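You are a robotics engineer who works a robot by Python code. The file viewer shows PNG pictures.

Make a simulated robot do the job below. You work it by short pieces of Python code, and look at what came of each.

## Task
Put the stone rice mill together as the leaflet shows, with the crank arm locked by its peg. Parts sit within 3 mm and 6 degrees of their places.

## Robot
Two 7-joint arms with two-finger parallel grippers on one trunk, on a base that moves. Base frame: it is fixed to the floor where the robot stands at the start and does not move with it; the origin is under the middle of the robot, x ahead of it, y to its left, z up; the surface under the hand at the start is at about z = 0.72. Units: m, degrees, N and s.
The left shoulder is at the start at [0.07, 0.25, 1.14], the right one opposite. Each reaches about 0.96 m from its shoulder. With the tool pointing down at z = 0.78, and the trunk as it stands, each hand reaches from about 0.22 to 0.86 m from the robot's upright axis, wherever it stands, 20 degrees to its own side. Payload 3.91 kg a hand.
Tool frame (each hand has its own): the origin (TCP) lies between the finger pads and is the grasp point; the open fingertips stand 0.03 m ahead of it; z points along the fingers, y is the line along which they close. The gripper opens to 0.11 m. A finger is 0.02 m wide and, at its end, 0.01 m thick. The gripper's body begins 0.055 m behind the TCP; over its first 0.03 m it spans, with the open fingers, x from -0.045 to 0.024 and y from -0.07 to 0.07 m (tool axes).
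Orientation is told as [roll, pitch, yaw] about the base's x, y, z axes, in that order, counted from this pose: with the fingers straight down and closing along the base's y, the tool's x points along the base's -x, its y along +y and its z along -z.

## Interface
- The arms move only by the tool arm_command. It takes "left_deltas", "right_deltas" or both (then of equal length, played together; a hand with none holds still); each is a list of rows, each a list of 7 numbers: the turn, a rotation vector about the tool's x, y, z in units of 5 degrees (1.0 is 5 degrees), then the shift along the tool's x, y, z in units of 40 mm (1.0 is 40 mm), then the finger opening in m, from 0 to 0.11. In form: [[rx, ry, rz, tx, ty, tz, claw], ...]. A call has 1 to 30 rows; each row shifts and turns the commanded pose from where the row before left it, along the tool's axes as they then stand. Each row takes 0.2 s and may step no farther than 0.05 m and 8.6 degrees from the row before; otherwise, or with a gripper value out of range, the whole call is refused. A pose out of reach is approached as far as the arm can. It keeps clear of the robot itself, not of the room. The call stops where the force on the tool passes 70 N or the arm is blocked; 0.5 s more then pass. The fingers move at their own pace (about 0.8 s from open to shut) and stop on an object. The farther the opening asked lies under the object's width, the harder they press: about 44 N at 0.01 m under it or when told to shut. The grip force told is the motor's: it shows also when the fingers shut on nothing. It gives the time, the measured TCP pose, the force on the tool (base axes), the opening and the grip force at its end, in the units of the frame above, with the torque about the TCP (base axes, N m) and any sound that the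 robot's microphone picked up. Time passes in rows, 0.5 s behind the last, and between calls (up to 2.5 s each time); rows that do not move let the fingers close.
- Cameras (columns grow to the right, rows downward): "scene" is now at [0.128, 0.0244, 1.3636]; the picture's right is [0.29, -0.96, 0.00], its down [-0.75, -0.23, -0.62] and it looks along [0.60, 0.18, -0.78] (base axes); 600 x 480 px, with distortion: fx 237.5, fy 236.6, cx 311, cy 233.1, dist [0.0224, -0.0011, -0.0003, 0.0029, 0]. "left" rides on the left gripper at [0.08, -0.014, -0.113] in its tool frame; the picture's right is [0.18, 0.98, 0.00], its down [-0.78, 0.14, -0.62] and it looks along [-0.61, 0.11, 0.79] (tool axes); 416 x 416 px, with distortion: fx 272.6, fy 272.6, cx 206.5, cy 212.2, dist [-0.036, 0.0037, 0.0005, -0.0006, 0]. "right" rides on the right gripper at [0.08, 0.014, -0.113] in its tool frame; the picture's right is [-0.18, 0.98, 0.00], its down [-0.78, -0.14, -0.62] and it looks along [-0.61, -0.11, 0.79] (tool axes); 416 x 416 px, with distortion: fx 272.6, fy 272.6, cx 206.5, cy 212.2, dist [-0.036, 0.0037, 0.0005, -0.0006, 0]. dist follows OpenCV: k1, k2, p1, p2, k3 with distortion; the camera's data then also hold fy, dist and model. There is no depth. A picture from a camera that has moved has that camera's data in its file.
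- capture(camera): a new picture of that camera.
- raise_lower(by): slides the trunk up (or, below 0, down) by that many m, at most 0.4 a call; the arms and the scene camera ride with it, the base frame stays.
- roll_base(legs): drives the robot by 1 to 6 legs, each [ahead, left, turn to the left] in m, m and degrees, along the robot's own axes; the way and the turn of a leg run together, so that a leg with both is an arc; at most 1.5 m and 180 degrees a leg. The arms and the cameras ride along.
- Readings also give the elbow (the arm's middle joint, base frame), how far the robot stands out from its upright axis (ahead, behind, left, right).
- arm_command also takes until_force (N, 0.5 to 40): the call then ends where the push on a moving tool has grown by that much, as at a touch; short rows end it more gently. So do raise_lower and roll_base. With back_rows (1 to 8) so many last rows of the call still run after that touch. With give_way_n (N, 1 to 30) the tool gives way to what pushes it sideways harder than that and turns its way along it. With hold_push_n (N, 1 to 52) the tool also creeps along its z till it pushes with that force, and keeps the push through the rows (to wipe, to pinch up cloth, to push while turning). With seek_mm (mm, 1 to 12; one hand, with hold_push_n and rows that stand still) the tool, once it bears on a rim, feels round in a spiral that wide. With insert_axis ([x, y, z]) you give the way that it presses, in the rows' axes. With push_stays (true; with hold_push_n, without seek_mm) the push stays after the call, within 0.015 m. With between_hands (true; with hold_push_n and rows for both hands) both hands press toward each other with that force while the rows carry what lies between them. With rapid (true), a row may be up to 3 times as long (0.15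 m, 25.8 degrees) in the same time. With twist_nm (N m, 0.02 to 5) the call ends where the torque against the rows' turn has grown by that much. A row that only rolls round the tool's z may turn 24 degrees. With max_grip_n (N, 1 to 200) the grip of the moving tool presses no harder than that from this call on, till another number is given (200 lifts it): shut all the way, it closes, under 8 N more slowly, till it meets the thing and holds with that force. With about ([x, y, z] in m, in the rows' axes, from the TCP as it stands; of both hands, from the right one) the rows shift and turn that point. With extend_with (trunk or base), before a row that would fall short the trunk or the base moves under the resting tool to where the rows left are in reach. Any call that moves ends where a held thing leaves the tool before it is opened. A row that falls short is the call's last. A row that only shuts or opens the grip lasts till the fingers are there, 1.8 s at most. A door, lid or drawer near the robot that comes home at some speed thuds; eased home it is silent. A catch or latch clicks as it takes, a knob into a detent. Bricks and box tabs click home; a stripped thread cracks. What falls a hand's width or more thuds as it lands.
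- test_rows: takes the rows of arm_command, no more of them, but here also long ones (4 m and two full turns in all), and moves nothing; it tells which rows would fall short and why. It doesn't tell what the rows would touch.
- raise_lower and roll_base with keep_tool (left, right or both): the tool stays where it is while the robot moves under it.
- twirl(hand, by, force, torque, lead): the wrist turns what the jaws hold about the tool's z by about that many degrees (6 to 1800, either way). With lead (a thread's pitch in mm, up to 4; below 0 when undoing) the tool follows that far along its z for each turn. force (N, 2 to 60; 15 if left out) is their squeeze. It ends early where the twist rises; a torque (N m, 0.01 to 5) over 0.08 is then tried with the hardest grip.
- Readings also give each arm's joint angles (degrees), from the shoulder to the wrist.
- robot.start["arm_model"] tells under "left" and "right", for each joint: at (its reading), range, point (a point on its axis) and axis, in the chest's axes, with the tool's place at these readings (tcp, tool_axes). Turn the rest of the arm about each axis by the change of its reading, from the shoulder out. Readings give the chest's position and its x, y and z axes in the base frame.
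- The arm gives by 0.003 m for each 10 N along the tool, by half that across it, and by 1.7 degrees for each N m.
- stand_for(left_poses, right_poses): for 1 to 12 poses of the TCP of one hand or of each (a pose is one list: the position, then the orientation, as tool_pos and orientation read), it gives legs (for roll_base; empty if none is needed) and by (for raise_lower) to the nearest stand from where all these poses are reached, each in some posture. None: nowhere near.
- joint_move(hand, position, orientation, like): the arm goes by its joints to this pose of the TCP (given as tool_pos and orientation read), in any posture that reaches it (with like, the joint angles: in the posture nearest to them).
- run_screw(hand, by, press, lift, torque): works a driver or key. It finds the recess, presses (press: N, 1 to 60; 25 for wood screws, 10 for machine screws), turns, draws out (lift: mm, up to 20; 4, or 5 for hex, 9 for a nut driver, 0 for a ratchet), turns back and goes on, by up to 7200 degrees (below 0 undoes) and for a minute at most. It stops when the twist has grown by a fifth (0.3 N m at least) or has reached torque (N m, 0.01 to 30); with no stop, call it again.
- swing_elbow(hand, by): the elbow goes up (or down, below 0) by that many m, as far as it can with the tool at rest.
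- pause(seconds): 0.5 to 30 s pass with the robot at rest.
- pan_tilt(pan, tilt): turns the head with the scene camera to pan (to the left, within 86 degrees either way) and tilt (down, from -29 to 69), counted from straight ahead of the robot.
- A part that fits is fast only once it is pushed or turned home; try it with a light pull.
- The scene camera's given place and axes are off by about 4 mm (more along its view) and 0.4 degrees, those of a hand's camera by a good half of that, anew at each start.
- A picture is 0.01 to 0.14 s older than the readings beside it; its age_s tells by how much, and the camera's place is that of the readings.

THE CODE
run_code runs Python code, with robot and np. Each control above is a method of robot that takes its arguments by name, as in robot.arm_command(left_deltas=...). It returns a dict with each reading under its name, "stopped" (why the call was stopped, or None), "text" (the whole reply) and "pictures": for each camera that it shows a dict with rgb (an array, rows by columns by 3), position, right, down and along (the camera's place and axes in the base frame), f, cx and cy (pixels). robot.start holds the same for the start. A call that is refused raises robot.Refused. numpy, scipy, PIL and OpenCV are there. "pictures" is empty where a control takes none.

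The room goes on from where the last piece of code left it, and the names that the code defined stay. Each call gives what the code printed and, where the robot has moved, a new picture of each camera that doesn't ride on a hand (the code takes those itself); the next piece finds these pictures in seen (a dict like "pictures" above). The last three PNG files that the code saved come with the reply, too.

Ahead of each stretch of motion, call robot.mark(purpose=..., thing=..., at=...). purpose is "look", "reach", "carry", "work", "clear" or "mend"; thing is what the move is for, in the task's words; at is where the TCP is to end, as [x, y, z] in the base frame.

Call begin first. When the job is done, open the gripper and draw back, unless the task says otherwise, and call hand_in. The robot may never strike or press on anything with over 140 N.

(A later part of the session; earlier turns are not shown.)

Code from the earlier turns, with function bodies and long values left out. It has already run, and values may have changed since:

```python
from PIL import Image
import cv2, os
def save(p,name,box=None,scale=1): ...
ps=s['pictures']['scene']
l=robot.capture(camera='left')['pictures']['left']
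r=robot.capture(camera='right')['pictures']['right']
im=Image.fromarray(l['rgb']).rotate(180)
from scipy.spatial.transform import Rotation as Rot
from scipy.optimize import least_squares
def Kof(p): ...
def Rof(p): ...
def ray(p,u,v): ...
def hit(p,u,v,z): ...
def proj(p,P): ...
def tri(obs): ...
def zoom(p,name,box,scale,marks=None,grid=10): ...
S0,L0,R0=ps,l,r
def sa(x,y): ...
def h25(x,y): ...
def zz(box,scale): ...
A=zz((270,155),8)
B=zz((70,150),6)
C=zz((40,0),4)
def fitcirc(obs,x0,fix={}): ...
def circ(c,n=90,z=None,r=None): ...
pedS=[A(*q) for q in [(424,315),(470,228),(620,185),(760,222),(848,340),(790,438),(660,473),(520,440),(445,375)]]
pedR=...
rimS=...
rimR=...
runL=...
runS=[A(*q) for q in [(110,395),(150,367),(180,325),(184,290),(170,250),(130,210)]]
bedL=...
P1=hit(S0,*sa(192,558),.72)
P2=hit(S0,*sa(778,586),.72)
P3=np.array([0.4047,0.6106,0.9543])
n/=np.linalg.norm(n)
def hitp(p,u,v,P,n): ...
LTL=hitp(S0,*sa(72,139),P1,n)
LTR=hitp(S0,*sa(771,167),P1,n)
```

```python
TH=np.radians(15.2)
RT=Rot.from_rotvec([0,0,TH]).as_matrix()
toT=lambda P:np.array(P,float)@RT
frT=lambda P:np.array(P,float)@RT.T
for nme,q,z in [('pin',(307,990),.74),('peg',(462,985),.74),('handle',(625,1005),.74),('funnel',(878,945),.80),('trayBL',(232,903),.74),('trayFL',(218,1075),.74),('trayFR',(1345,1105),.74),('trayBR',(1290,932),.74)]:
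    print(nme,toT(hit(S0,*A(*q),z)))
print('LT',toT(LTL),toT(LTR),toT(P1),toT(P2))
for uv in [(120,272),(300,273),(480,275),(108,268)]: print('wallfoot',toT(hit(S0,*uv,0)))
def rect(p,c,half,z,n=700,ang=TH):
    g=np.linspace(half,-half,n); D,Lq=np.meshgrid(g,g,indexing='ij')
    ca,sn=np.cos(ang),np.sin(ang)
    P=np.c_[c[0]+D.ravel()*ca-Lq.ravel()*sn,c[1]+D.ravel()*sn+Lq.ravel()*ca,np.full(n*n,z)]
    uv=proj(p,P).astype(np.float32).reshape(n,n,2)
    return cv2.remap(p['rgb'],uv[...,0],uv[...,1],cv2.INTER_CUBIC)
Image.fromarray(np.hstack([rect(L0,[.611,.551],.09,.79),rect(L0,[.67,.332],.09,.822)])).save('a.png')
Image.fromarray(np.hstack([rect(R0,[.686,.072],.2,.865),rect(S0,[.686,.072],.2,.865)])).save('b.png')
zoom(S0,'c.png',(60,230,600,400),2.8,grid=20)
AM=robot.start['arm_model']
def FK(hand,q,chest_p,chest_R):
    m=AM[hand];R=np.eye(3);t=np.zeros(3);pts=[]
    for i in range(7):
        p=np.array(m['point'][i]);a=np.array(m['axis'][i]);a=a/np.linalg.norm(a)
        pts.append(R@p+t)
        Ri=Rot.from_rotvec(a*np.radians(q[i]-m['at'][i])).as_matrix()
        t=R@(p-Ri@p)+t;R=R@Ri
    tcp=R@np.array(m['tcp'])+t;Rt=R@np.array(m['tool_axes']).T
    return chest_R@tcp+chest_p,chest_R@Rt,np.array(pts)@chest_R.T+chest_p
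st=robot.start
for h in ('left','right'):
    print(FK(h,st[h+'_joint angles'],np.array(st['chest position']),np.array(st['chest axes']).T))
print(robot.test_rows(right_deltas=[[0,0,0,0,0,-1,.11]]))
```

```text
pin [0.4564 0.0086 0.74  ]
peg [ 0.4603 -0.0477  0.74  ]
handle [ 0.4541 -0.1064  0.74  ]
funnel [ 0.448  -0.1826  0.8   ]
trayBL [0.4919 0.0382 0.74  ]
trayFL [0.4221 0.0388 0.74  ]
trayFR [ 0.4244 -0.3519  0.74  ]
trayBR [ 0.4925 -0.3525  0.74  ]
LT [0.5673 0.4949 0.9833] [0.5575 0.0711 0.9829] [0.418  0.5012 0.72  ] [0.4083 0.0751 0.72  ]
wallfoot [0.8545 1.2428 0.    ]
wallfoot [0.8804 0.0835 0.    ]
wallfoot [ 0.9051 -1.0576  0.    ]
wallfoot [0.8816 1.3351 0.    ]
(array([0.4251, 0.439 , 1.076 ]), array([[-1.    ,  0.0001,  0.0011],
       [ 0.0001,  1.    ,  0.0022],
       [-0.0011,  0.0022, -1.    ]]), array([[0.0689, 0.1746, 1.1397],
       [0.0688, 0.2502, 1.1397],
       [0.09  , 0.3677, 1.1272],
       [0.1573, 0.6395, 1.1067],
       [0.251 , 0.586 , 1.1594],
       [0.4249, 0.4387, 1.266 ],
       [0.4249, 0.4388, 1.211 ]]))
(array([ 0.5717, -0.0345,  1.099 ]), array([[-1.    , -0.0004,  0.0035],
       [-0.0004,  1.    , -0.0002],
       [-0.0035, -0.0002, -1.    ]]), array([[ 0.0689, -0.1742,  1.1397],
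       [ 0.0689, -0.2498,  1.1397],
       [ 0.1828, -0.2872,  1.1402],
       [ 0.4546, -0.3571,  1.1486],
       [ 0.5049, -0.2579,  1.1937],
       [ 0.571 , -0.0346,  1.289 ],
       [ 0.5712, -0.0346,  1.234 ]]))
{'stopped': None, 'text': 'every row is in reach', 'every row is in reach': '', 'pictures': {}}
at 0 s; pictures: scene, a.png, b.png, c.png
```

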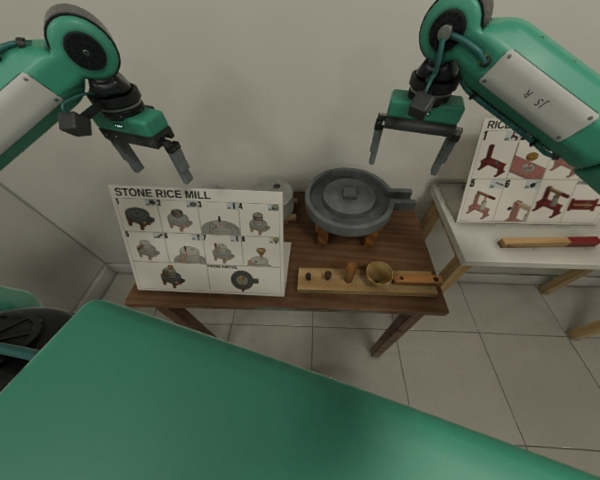

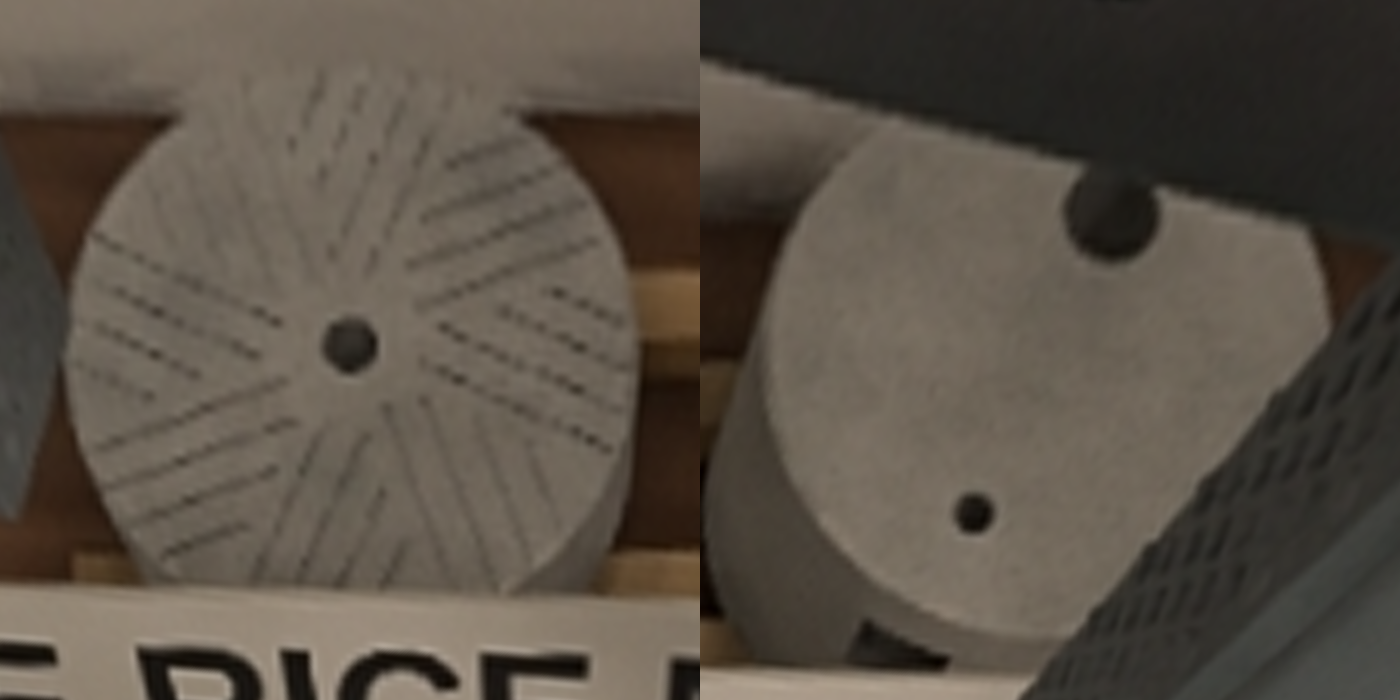

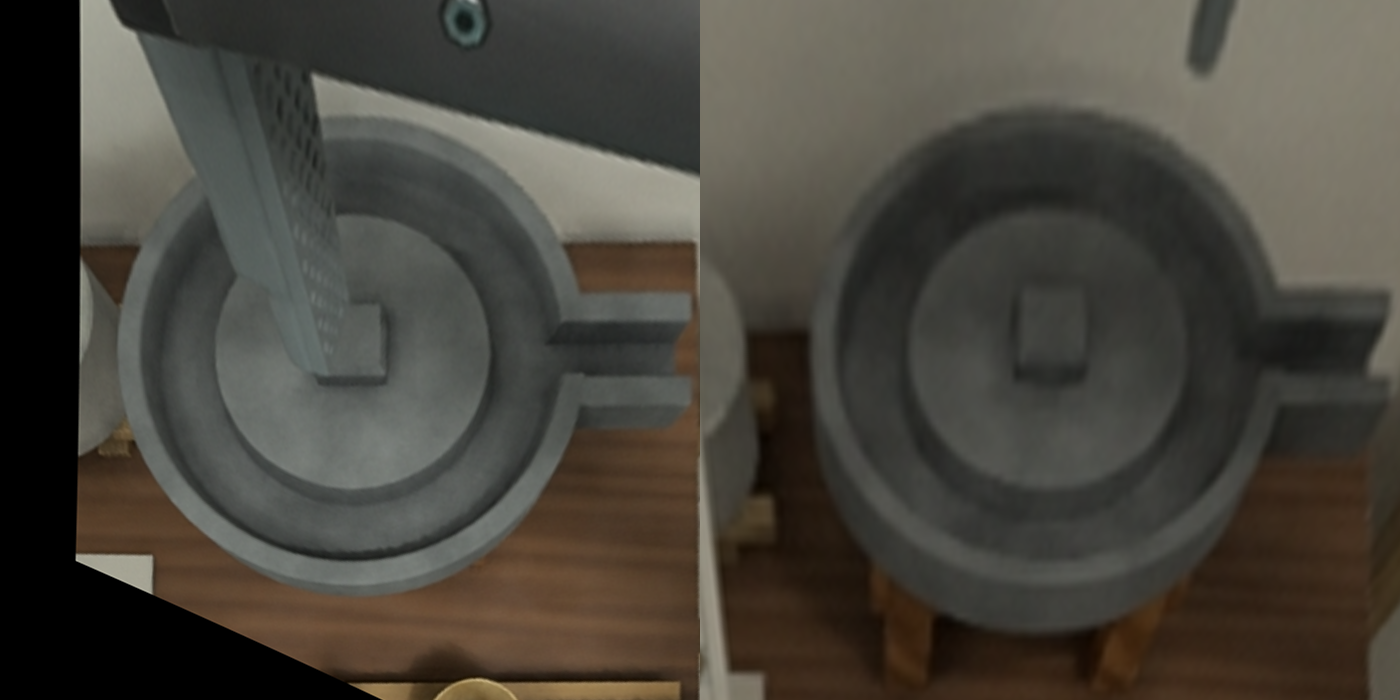

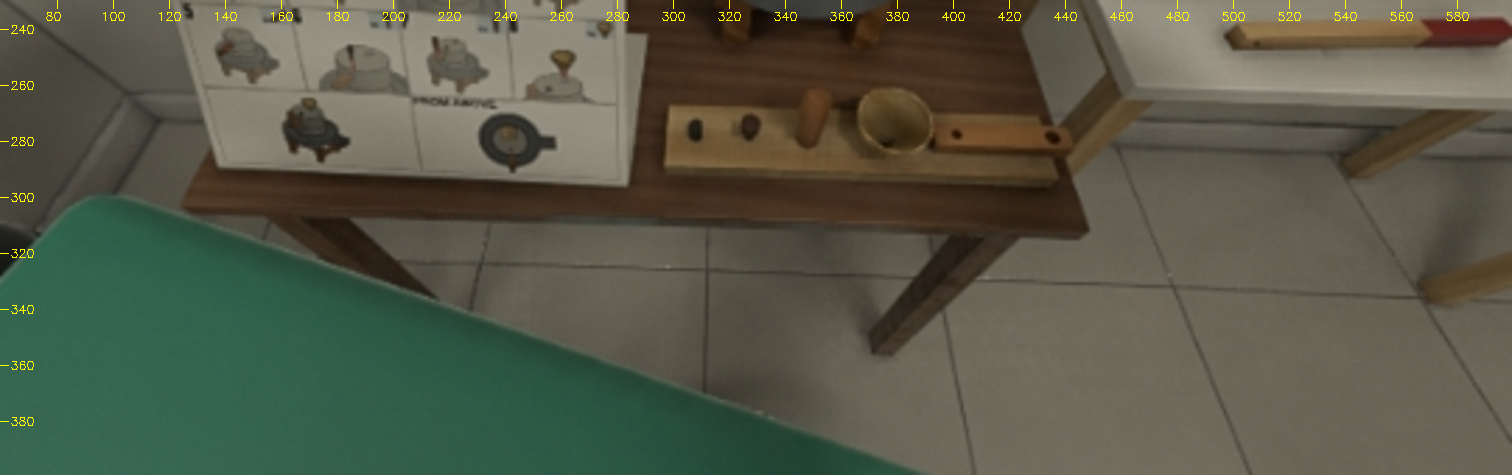

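```python
ex=(P2-P1)/np.linalg.norm(P2-P1); ey=np.cross(-n,ex); 
if ey[2]<0: ey=-ey
def rectL(p,x0,x1,y0,y1,res):
    xs=np.arange(x0,x1,res); ys=np.arange(y1,y0,-res); X,Y=np.meshgrid(xs,ys)
    P=P1+X.reshape(-1,1)*ex+Y.reshape(-1,1)*ey
    uv=proj(p,P).astype(np.float32).reshape(*X.shape,2)
    return cv2.remap(p['rgb'],uv[...,0],uv[...,1],cv2.INTER_LANCZOS4)
Ls=[robot.capture(camera='left')['pictures']['left']['rgb'].astype(float) for i in range(6)]
L0a=dict(L0);L0a['rgb']=np.mean(Ls,0).round().astype(np.uint8)
Image.fromarray(rectL(L0a,0,.43,0.03,.31,.00028)).save('a.png')
im=rectL(L0a,.225,.305,.18,.225,.00007)
im=cv2.resize(im,None,fx=1,fy=2.0,interpolation=cv2.INTER_CUBIC)
im=np.clip((im.astype(float)-60)*2.2,0,255).astype(np.uint8)
Image.fromarray(im).save('b.png')
```

```text
at 0 s; pictures: a.png, b.png
```

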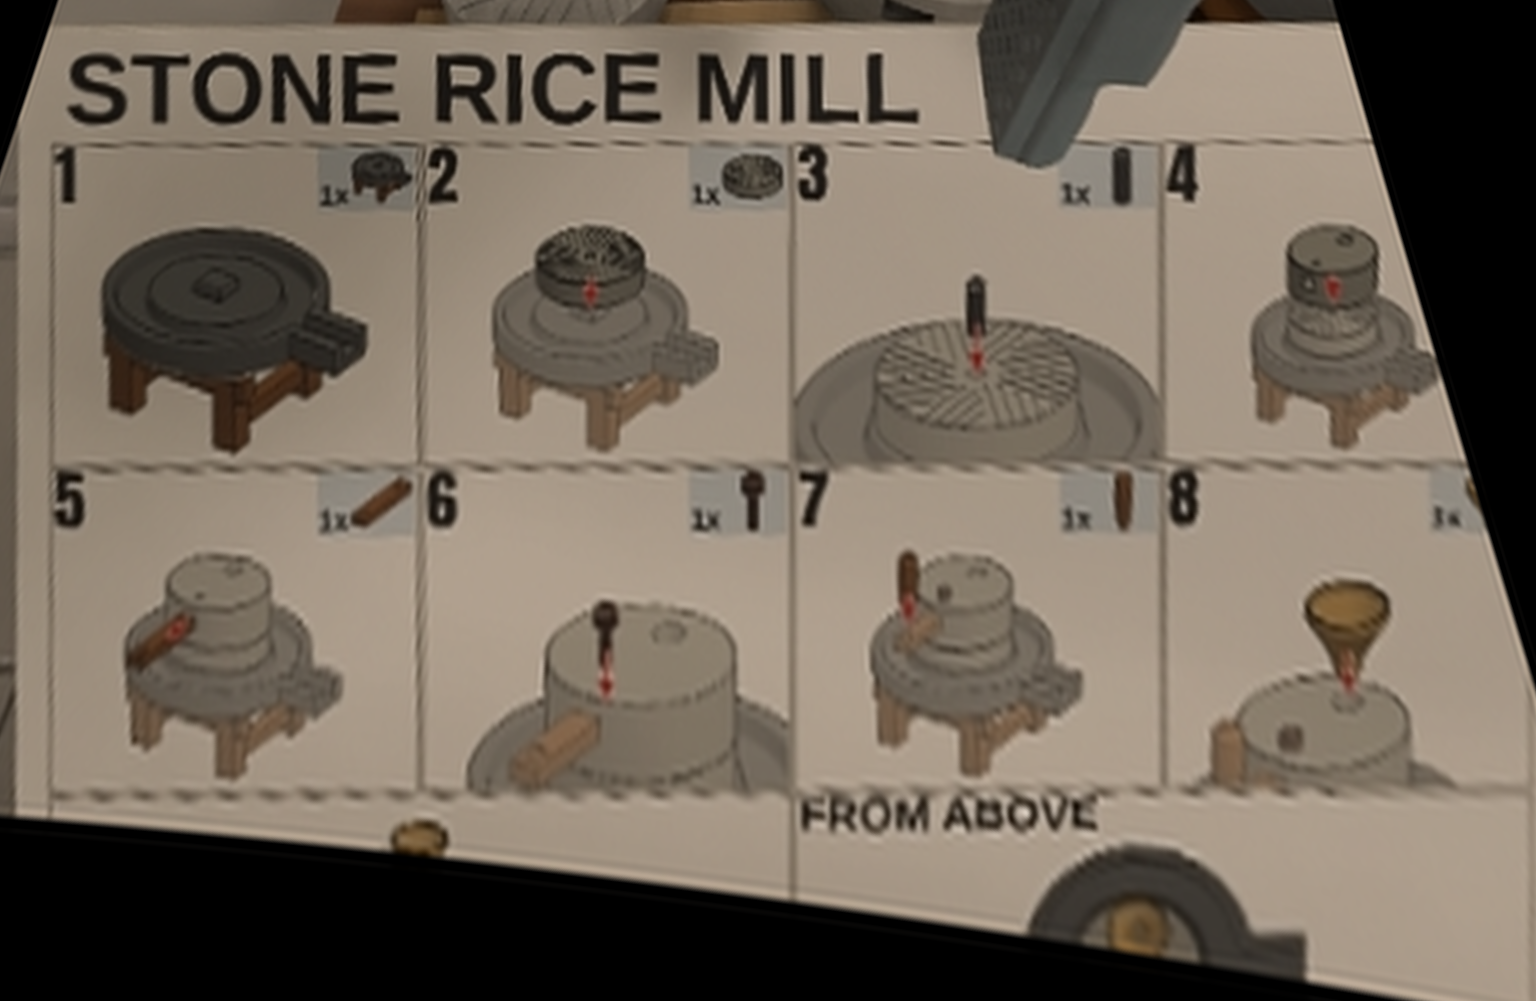

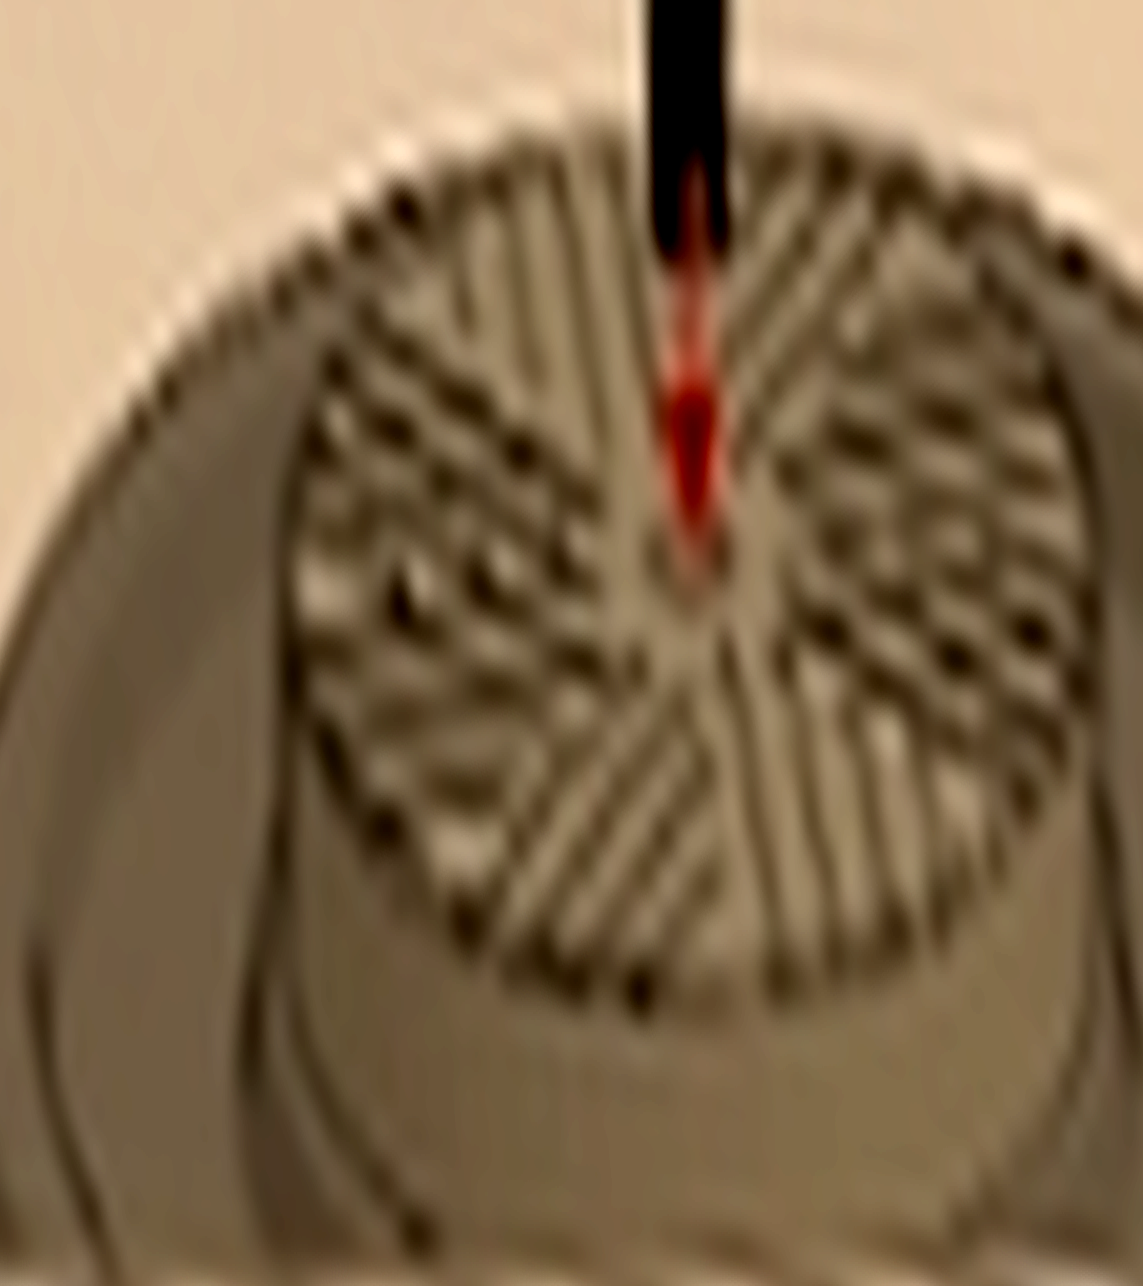

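```python
R0t=np.diag([-1.,1,-1])
def ori2R(o): return Rot.from_euler('xyz',o,degrees=True).as_matrix()@R0t
def R2ori(R): return Rot.from_matrix(R@R0t).as_euler('xyz',degrees=True)
Z=np.array([0,0,1.])
def stonepose(c,zc,phi,s,alpha=10,h=.045,Rs=.074,extra=0):
    "pose in table frame"
    ph=np.radians(phi);a=np.radians(alpha)
    u=s*np.array([-np.sin(ph),np.cos(ph),0])
    z=-u*np.sin(a)-Z*np.cos(a);x=u*np.cos(a)-Z*np.sin(a);y=np.cross(z,x)
    p=np.array([c[0],c[1],zc])+u*(np.sqrt(Rs**2-h**2)+extra)+.01*x-.03*z
    return p,np.c_[x,y,z]
def IK(hand,p,R,q0,cp,cR,wreg=.002):
    rg=np.array(AM[hand]['range'])
    def res(q):
        t,Rt,_=FK(hand,q,cp,cR)
        return np.r_[(t-p)*10,Rot.from_matrix(Rt@R.T).as_rotvec()*3,wreg*np.radians(q-q0)]
    s=least_squares(res,np.clip(q0,rg[:,0]+1,rg[:,1]-1),bounds=(rg[:,0],rg[:,1]),max_nfev=60)
    return s.x,np.linalg.norm(s.fun[:6])
def segdist(a,b,c,d):
    t=np.linspace(0,1,40)[:,None];X=a+(b-a)*t;Y=c+(d-c)*t
    return np.linalg.norm(X[:,None]-Y[None],axis=2).min()
LA,LB=toT(LTL),toT(LTR)
cases={'bed':((.734,.372),.772,-8),'run':((.7335,.145),.797,-8),'place':((.681,-.11),.882,17),'placeHi':((.681,-.11),.98,17)}
for d0,l0,hz in [(.08,.14,.1),(.08,.14,.2),(.14,.14,.2),(.14,.14,.3)]:
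    cp=np.array([d0,l0,1.1394+hz]);print('stand',d0,l0,hz)
    for k,(c,zc,phi) in cases.items():
        for hand,s_ in (('left',1),('right',-1)):
            p,R=stonepose(c,zc,phi,s_)
            q,e=IK(hand,p,R,np.array([60,35,-60,70,90,-70,-55.]),cp,np.eye(3))
            _,_,pts=FK(hand,q,cp,np.eye(3))
            print(k,hand,q.round(0),round(e,3),'elb',pts[3].round(2),'clr',round(segdist(pts[4],pts[5],LA,LB),3))
```

```text
stand 0.08 0.14 0.1
bed left [ 57.  39. -72.  68.  78. -75. -73.] 0.0 elb [0.42 0.63 1.07] clr 0.079
bed right [ 62. -11. -81.  43.  66. -71. -29.] 0.0 elb [ 0.49 -0.02  1.06] clr 0.052
run left [ 62.  20. -77.  69.  73. -77. -52.] 0.0 elb [0.49 0.51 1.07] clr 0.061
run right [ 60.  21. -76.  75.  67. -77. -31.] 0.0 elb [ 0.48 -0.24  1.05] clr 0.15
place left [ 67.  -5. -79.  69.  64. -83.  -2.] 0.0 elb [0.51 0.34 1.09] clr 0.101
place right [ 62.  49. -69.  86.  82. -85. -74.] 0.0 elb [ 0.39 -0.4   1.12] clr 0.342
placeHi left [ 80.  -3. -83.  73.  78. -84.   3.] 0.0 elb [0.54 0.34 1.17] clr 0.197
placeHi right [ 69.  50. -67.  89.  86. -94. -71.] 0.0 elb [ 0.4  -0.41  1.15] clr 0.386
stand 0.08 0.14 0.2
bed left [ 52.  32. -73.  54.  78. -66. -81.] 0.0 elb [0.43 0.59 1.13] clr 0.086
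bed right [ 58. -23. -90.  13.  78. -57. -45.] 0.021 elb [0.45 0.06 1.15] clr 0.087
run left [ 55.  15. -76.  56.  68. -70. -60.] 0.0 elb [0.47 0.47 1.12] clr 0.089
run right [ 54.  17. -78.  63.  65. -67. -37.] 0.0 elb [ 0.46 -0.21  1.11] clr 0.148
place left [ 59.  -7. -81.  60.  58. -75.  -7.] 0.0 elb [0.49 0.32 1.14] clr 0.13
place right [ 56.  45. -72.  78.  78. -76. -78.] 0.0 elb [ 0.39 -0.38  1.18] clr 0.342
placeHi left [ 66.  -5. -79.  69.  64. -83.  -2.] 0.0 elb [0.51 0.34 1.19] clr 0.199
placeHi right [ 62.  49. -69.  85.  82. -85. -74.] 0.0 elb [ 0.39 -0.4   1.22] clr 0.386
stand 0.14 0.14 0.2
bed left [ 48.  40. -74.  70.  75. -64. -72.] 0.0 elb [0.45 0.63 1.13] clr 0.101
bed right [ 52. -10. -83.  44.  58. -64. -26.] 0.0 elb [ 0.52 -0.02  1.1 ] clr 0.082
run left [ 52.  21. -79.  71.  66. -69. -50.] 0.0 elb [0.51 0.52 1.11] clr 0.095
run right [ 49.  22. -77.  77.  59. -70. -29.] 0.0 elb [ 0.5  -0.24  1.1 ] clr 0.155
place left [ 55.  -4. -81.  73.  53. -79.   1.] 0.0 elb [0.53 0.34 1.11] clr 0.118
place right [ 52.  52. -72.  91.  77. -74. -72.] 0.0 elb [ 0.42 -0.42  1.18] clr 0.342
placeHi left [ 62.  -3. -79.  81.  60. -87.   6.] 0.0 elb [0.56 0.35 1.16] clr 0.187
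placeHi right [ 58.  56. -68.  98.  81. -84. -68.] 0.0 elb [ 0.41 -0.43  1.22] clr 0.386
stand 0.14 0.14 0.3
bed left [ 43.  31. -74.  51.  75. -57. -83.] 0.0 elb [0.45 0.58 1.19] clr 0.108
bed right [ 48. -23. -90.  12.  71. -49. -44.] 0.108 elb [0.48 0.06 1.2 ] clr 0.107
run left [ 47.  14. -79.  54.  65. -60. -59.] 0.0 elb [0.5  0.47 1.18] clr 0.122
run right [ 45.  16. -80.  61.  59. -59. -36.] 0.0 elb [ 0.48 -0.2   1.17] clr 0.154
place left [ 48.  -7. -83.  60.  49. -69.  -5.] 0.0 elb [0.5  0.32 1.18] clr 0.144
place right [ 47.  46. -75.  79.  74. -65. -77.] 0.0 elb [ 0.42 -0.39  1.24] clr 0.342
placeHi left [ 54.  -4. -81.  73.  53. -79.   1.] 0.0 elb [0.53 0.34 1.21] clr 0.216
placeHi right [ 52.  52. -72.  90.  77. -74. -72.] 0.0 elb [ 0.42 -0.42  1.28] clr 0.386
at 0 s; pictures: none, as the robot has not moved
```

```python
print('leg',toT(hit(S0,374,355,0)))
def IKe(hand,p,R,q0,cp,cR,ze):
    rg=np.array(AM[hand]['range'])
    def res(q):
        t,Rt,pts=FK(hand,q,cp,cR)
        return np.r_[(t-p)*10,Rot.from_matrix(Rt@R.T).as_rotvec()*3,.002*np.radians(q-q0),.1*(pts[3][2]-ze)]
    s=least_squares(res,np.clip(q0,rg[:,0]+4,rg[:,1]-4),bounds=(rg[:,0]+3,rg[:,1]-3),max_nfev=80)
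    return s.x,np.linalg.norm(s.fun[:6])
for d0,l0,hz in [(.11,.17,.1),(.11,.17,.2),(.15,.15,.2)]:
    cp=np.array([d0,l0,1.1394+hz]);print('stand',d0,l0,hz)
    for k,(c,zc,phi) in cases.items():
        if k=='placeHi':continue
        for hand,s_ in (('left',1),('right',-1)):
            p,R=stonepose(c,zc,phi,s_)
            for ze in (1.2,1.3):
                q,e=IKe(hand,p,R,np.array([60,35,-60,70,90,-70,-55.]),cp,np.eye(3),ze)
                _,_,pts=FK(hand,q,cp,np.eye(3))
                print(k,hand,q.round(0),round(e,3),'elb',pts[3].round(2),'clr',round(segdist(pts[4],pts[5],LA,LB),3))
```

```text
leg [ 0.415  -0.3268  0.    ]
stand 0.11 0.17 0.1
bed left [  84.   38. -120.   77.  105.  -51.  -66.] 0.0 elb [0.5  0.65 1.2 ] clr 0.134
bed left [  93.   32. -139.   77.  121.  -41.  -72.] 0.0 elb [0.52 0.62 1.24] clr 0.147
bed right [  83.   -8. -126.   58.  108.  -48.  -20.] 0.0 elb [ 0.57 -0.01  1.18] clr 0.134
bed right [  90.  -15. -142.   58.  131.  -39.  -28.] 0.0 elb [0.56 0.03 1.23] clr 0.14
run left [  85.   16. -118.   74.  102.  -52.  -44.] 0.0 elb [0.56 0.51 1.2 ] clr 0.156
run left [  92.   11. -133.   74.  117.  -43.  -49.] 0.0 elb [0.57 0.48 1.24] clr 0.17
run right [  85.   24. -118.   84.   93.  -51.  -24.] 0.0 elb [ 0.55 -0.23  1.2 ] clr 0.164
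run right [  97.   16. -139.   84.  113.  -36.  -29.] 0.0 elb [ 0.56 -0.18  1.27] clr 0.166
place left [  84.   -9. -106.   70.   89.  -64.    7.] 0.0 elb [0.57 0.34 1.2 ] clr 0.156
place left [  99.  -15. -126.   70.  113.  -48.    3.] 0.0 elb [0.55 0.3  1.29] clr 0.165
place right [ 80.  56. -98.  91.  94. -72. -74.] 0.0 elb [ 0.41 -0.4   1.2 ] clr 0.342
place right [ 104.   49. -134.   91.  113.  -55.  -79.] 0.0 elb [ 0.44 -0.37  1.29] clr 0.342
stand 0.11 0.17 0.2
bed left [  66.   35. -105.   64.   95.  -52.  -71.] 0.0 elb [0.48 0.63 1.2 ] clr 0.127
bed left [  78.   29. -132.   64.  118.  -40.  -76.] 0.001 elb [0.52 0.6  1.25] clr 0.147
bed right [  66.  -11. -115.   41.   94.  -50.  -28.] 0.0 elb [0.53 0.01 1.18] clr 0.12
bed right [  73.  -15. -135.   41.  118.  -42.  -31.] 0.0 elb [0.54 0.04 1.21] clr 0.132
run left [  69.   14. -109.   62.   91.  -54.  -49.] 0.0 elb [0.54 0.5  1.2 ] clr 0.148
run left [  77.   10. -125.   62.  106.  -45.  -51.] 0.0 elb [0.56 0.47 1.24] clr 0.166
run right [  69.   22. -107.   72.   83.  -52.  -29.] 0.0 elb [ 0.53 -0.22  1.2 ] clr 0.162
run right [  83.   14. -135.   72.  106.  -35.  -31.] 0.0 elb [ 0.56 -0.17  1.28] clr 0.166
place left [  69.  -10. -100.   62.   74.  -65.    2.] 0.0 elb [0.54 0.33 1.2 ] clr 0.153
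place left [  85.  -16. -127.   62.  103.  -47.    3.] 0.0 elb [0.55 0.29 1.3 ] clr 0.165
place right [ 57.  52. -77.  83.  81. -73. -78.] 0.0 elb [ 0.4  -0.38  1.2 ] clr 0.342
place right [  83.   50. -117.   83.  100.  -55.  -78.] 0.0 elb [ 0.45 -0.37  1.3 ] clr 0.342
stand 0.15 0.15 0.2
bed left [  63.   41. -103.   73.   89.  -52.  -67.] 0.0 elb [0.5  0.65 1.2 ] clr 0.132
bed left [  78.   35. -131.   73.  110.  -38.  -70.] 0.0 elb [0.54 0.62 1.26] clr 0.153
bed right [  66.  -10. -115.   49.   87.  -50.  -18.] 0.0 elb [ 0.57 -0.02  1.17] clr 0.133
bed right [  77.  -18. -144.   49.  123.  -36.  -24.] 0.0 elb [0.58 0.04 1.24] clr 0.145
run left [  69.   20. -108.   73.   84.  -53.  -42.] 0.0 elb [0.57 0.52 1.2 ] clr 0.156
run left [  82.   13. -133.   73.  106.  -37.  -44.] 0.0 elb [0.6  0.47 1.27] clr 0.18
run right [  69.   23. -109.   80.   77.  -51.  -20.] 0.0 elb [ 0.56 -0.24  1.2 ] clr 0.166
run right [  83.   15. -134.   80.   96.  -34.  -18.] 0.0 elb [ 0.6  -0.19  1.28] clr 0.167
place left [  69.   -5. -102.   73.   71.  -65.   10.] 0.0 elb [0.59 0.34 1.2 ] clr 0.156
place left [  85.  -12. -124.   73.   93.  -47.   14.] 0.0 elb [0.6 0.3 1.3] clr 0.166
place right [ 54.  55. -77.  92.  79. -72. -72.] 0.0 elb [ 0.42 -0.42  1.2 ] clr 0.342
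place right [  82.   53. -117.   92.   94.  -54.  -71.] 0.0 elb [ 0.47 -0.41  1.3 ] clr 0.342
at 0 s; pictures: none, as the robot has not moved
```

```python
PICS={'S0':S0,'L0':L0a,'R0':R0}
last=robot.start
def grab(cam,name,n=3):
    ps_=[robot.capture(camera=cam)['pictures'][cam] for i in range(n)]
    p=dict(ps_[-1]);p['rgb']=np.mean([q['rgb'].astype(float) for q in ps_],0).round().astype(np.uint8)
    p['read']={k:v for k,v in last.items() if k not in('pictures','text')}
    PICS[name]=p;return p
def show(r_):
    global last
    last=r_;print(r_['text'])
robot.mark(purpose='reach',thing='bed stone',at=[0.60,0.61,1.0])
show(robot.raise_lower(by=0.13))
grab('left','L1');grab('right','R1');grab('scene','S1')
show(robot.roll_base(legs=[[0.069,0.160,15.2]]))
show(robot.pan_tilt(pan=-8,tilt=51.3))
L2=grab('left','L2');R2=grab('right','R2');S2=grab('scene','S2')
save(L2,'l.png',None,2.5);save(R2,'r.png',None,2.5)
```

```text
time: 2.2
left_tool_pos: [0.4307, 0.4403, 1.2045]
left_orientation: [0.0, 0.1, 0.0]
left_ft_force: [-0.9, -0.5, -0.2]
left_moment: [-0.01, -0.01, -0.03]
left_finger_gap: 0.1102
left_finger_force: 0.0
left_joint angles: [57.9, 78.1, -33.2, 119.9, 97.3, -114.9, 40.2]
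left_elbow: [0.1575, 0.6393, 1.2348]
right_tool_pos: [0.5776, -0.0337, 1.226]
right_orientation: [0.0, 0.1, 0.0]
right_ft_force: [-0.2, 0.1, -0.2]
right_moment: [-0.03, 0.02, 0.02]
right_finger_gap: 0.11
right_finger_force: 0.1
right_joint angles: [89.6, 18.2, -67.6, 91.6, -89.8, 112.3, -106.6]
right_elbow: [0.4568, -0.3552, 1.2785]
trunk travel left (down, up): [-0.705, 0.235]
robot x, y, heading: [0.001, 0.003, -0.0]
stands out: [0.627, 0.29, 0.721, 0.434]
chest position: [0.006, 0.002, 1.2727]
chest axes: [[1.0, 0.0, -0.0037], [0.0, 1.0, -0.0015], [0.0037, 0.0015, 1.0]]
head pan, tilt: [16.9, 51.3]
time: 4.2
left_tool_pos: [0.347, 0.709, 1.2024]
left_orientation: [-0.2, 0.2, 15.4]
left_ft_force: [0.4, -0.4, -0.4]
left_moment: [0.0, -0.01, 0.01]
left_finger_gap: 0.1102
left_finger_force: 0.0
left_joint angles: [57.9, 78.1, -33.2, 119.8, 97.3, -115.0, 40.2]
left_elbow: [0.033, 0.8304, 1.2374]
right_tool_pos: [0.6112, 0.2913, 1.2269]
right_orientation: [-0.4, 0.2, 15.2]
right_ft_force: [0.0, 0.8, -0.4]
right_moment: [0.02, 0.01, 0.0]
right_finger_gap: 0.11
right_finger_force: 0.1
right_joint angles: [89.7, 18.1, -67.6, 91.6, -89.8, 112.4, -106.6]
right_elbow: [0.5779, -0.0515, 1.2781]
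trunk travel left (down, up): [-0.708, 0.232]
robot x, y, heading: [0.0489, 0.1713, 15.4]
stands out: [0.627, 0.29, 0.723, 0.431]
chest position: [0.0505, 0.1744, 1.2728]
chest axes: [[0.965, 0.2624, -0.0039], [-0.2624, 0.965, -0.003], [0.0029, 0.0039, 1.0]]
head pan, tilt: [16.9, 51.3]
time: 5.5
left_tool_pos: [0.3456, 0.7068, 1.2029]
left_orientation: [-0.2, 0.1, 15.2]
left_ft_force: [0.3, -0.3, -0.7]
left_moment: [0.0, 0.04, 0.04]
left_finger_gap: 0.1102
left_finger_force: 0.1
left_joint angles: [57.8, 78.2, -33.2, 119.8, 97.3, -114.9, 40.1]
left_elbow: [0.033, 0.8304, 1.2374]
right_tool_pos: [0.6123, 0.2886, 1.2276]
right_orientation: [-0.1, 0.2, 15.2]
right_ft_force: [0.7, -0.2, -0.2]
right_moment: [0.0, 0.01, 0.01]
right_finger_gap: 0.11
right_finger_force: 0.1
right_joint angles: [89.7, 18.2, -67.5, 91.6, -89.8, 112.4, -106.6]
right_elbow: [0.5796, -0.0549, 1.2807]
trunk travel left (down, up): [-0.708, 0.232]
robot x, y, heading: [0.0489, 0.171, 15.4]
stands out: [0.627, 0.29, 0.721, 0.434]
chest position: [0.0507, 0.1713, 1.2724]
chest axes: [[0.9651, 0.2618, -0.0036], [-0.2618, 0.9651, -0.0015], [0.003, 0.0024, 1.0]]
head pan, tilt: [-8.0, 51.3]
at 5 s; pictures: scene, l.png, r.png
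```

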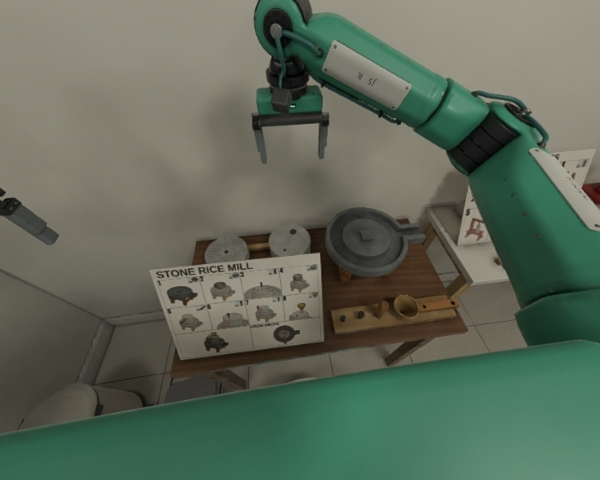

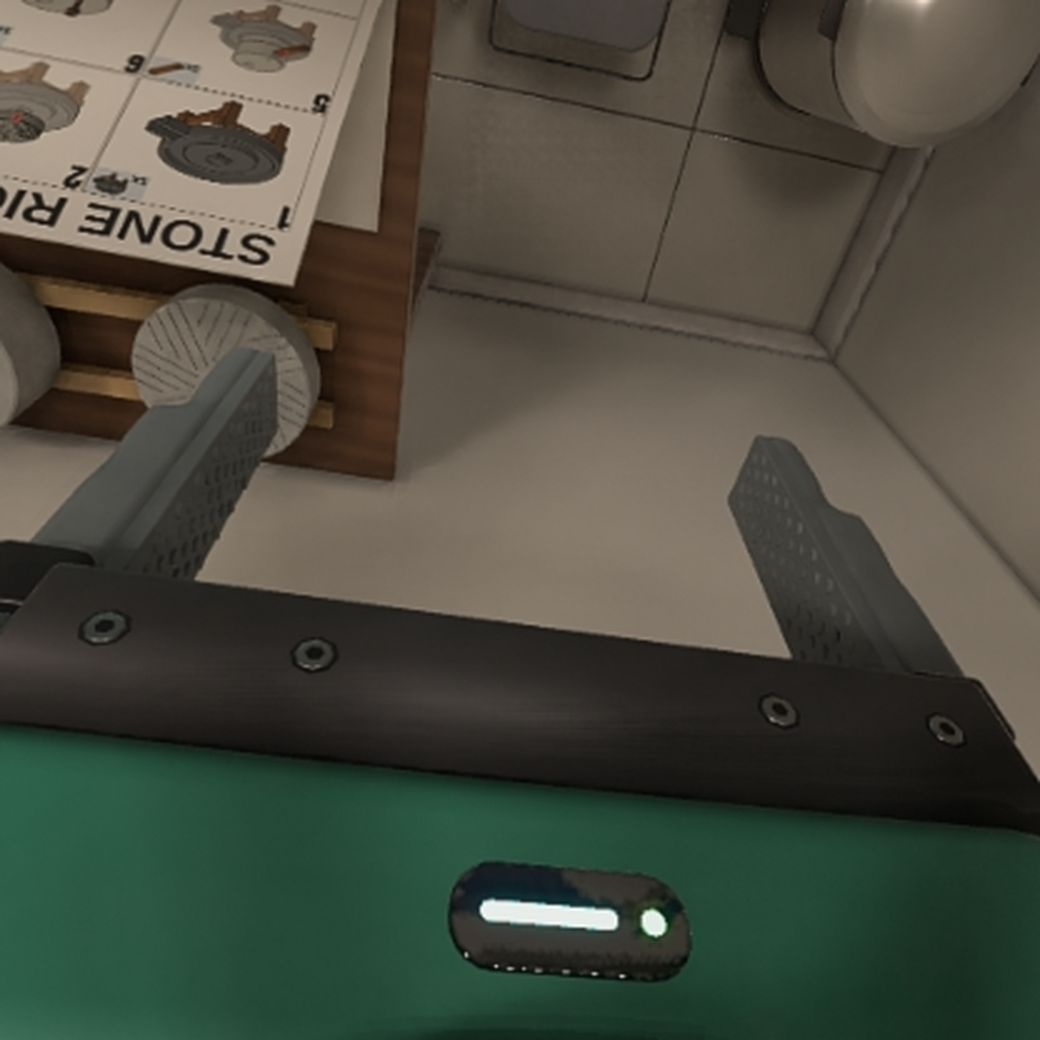

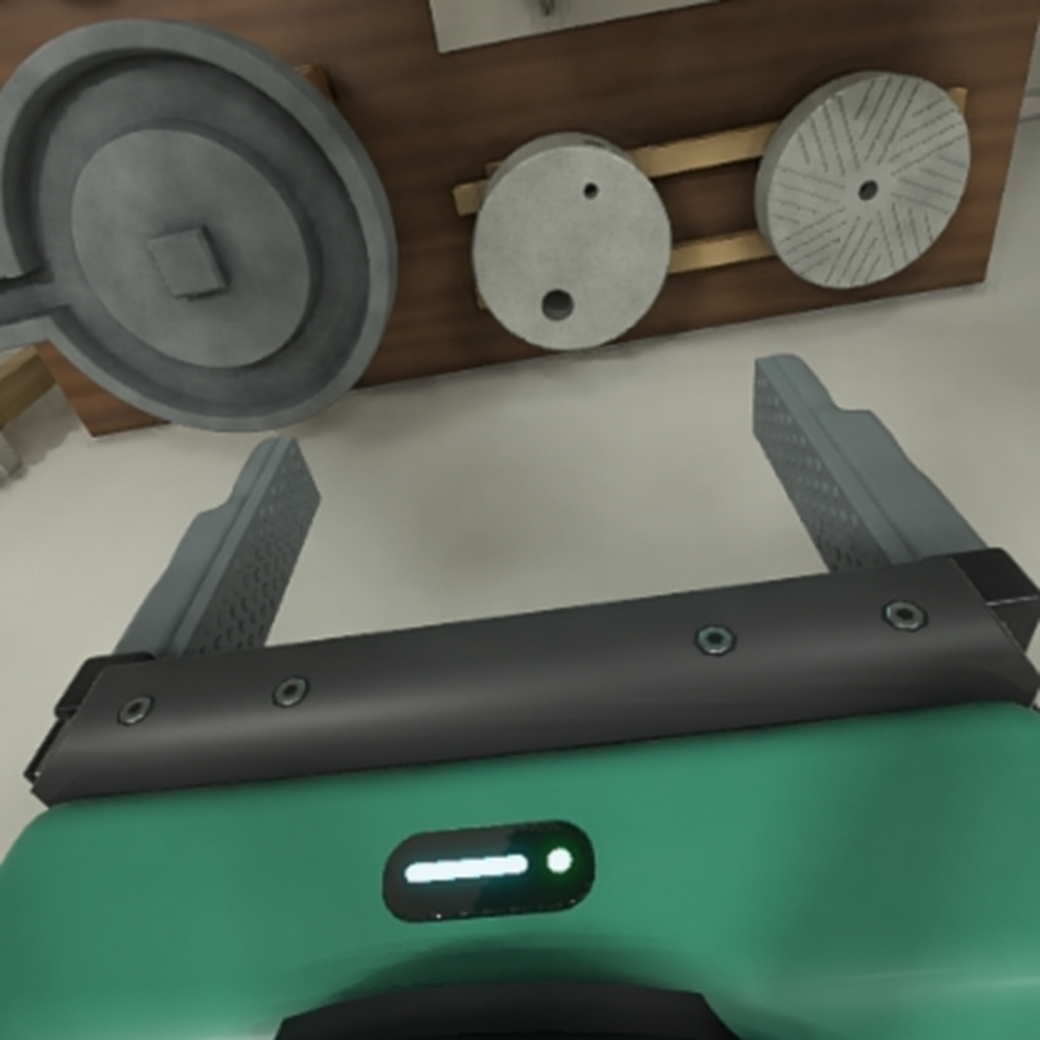

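```python
CI={'ped':np.array([0.6856,0.0719,0.8653,0.0794]),'run':np.array([0.6696,0.3323,0.8224,0.074]),'bed':np.array([0.6108,0.5511,0.79,0.074])}
def ov(name,fn,box,scale,circs):
    p=PICS[name]; m=np.vstack([proj(p,circ(c,40)) for c in circs]) if len(circs) else None
    zoom(p,fn,box,scale,m)
ov('R2','a.png',(0,0,416,180),3.7,CI.values())
ov('S2','b.png',(190,195,470,345),5.5,CI.values())
Image.fromarray(np.hstack([cv2.resize(PICS[k]['rgb'][:260],None,fx=1.85,fy=1.85,interpolation=cv2.INTER_CUBIC) for k in('L1','R1')])).save('c.png')
```

```text
at 5 s; pictures: a.png, b.png, c.png
```

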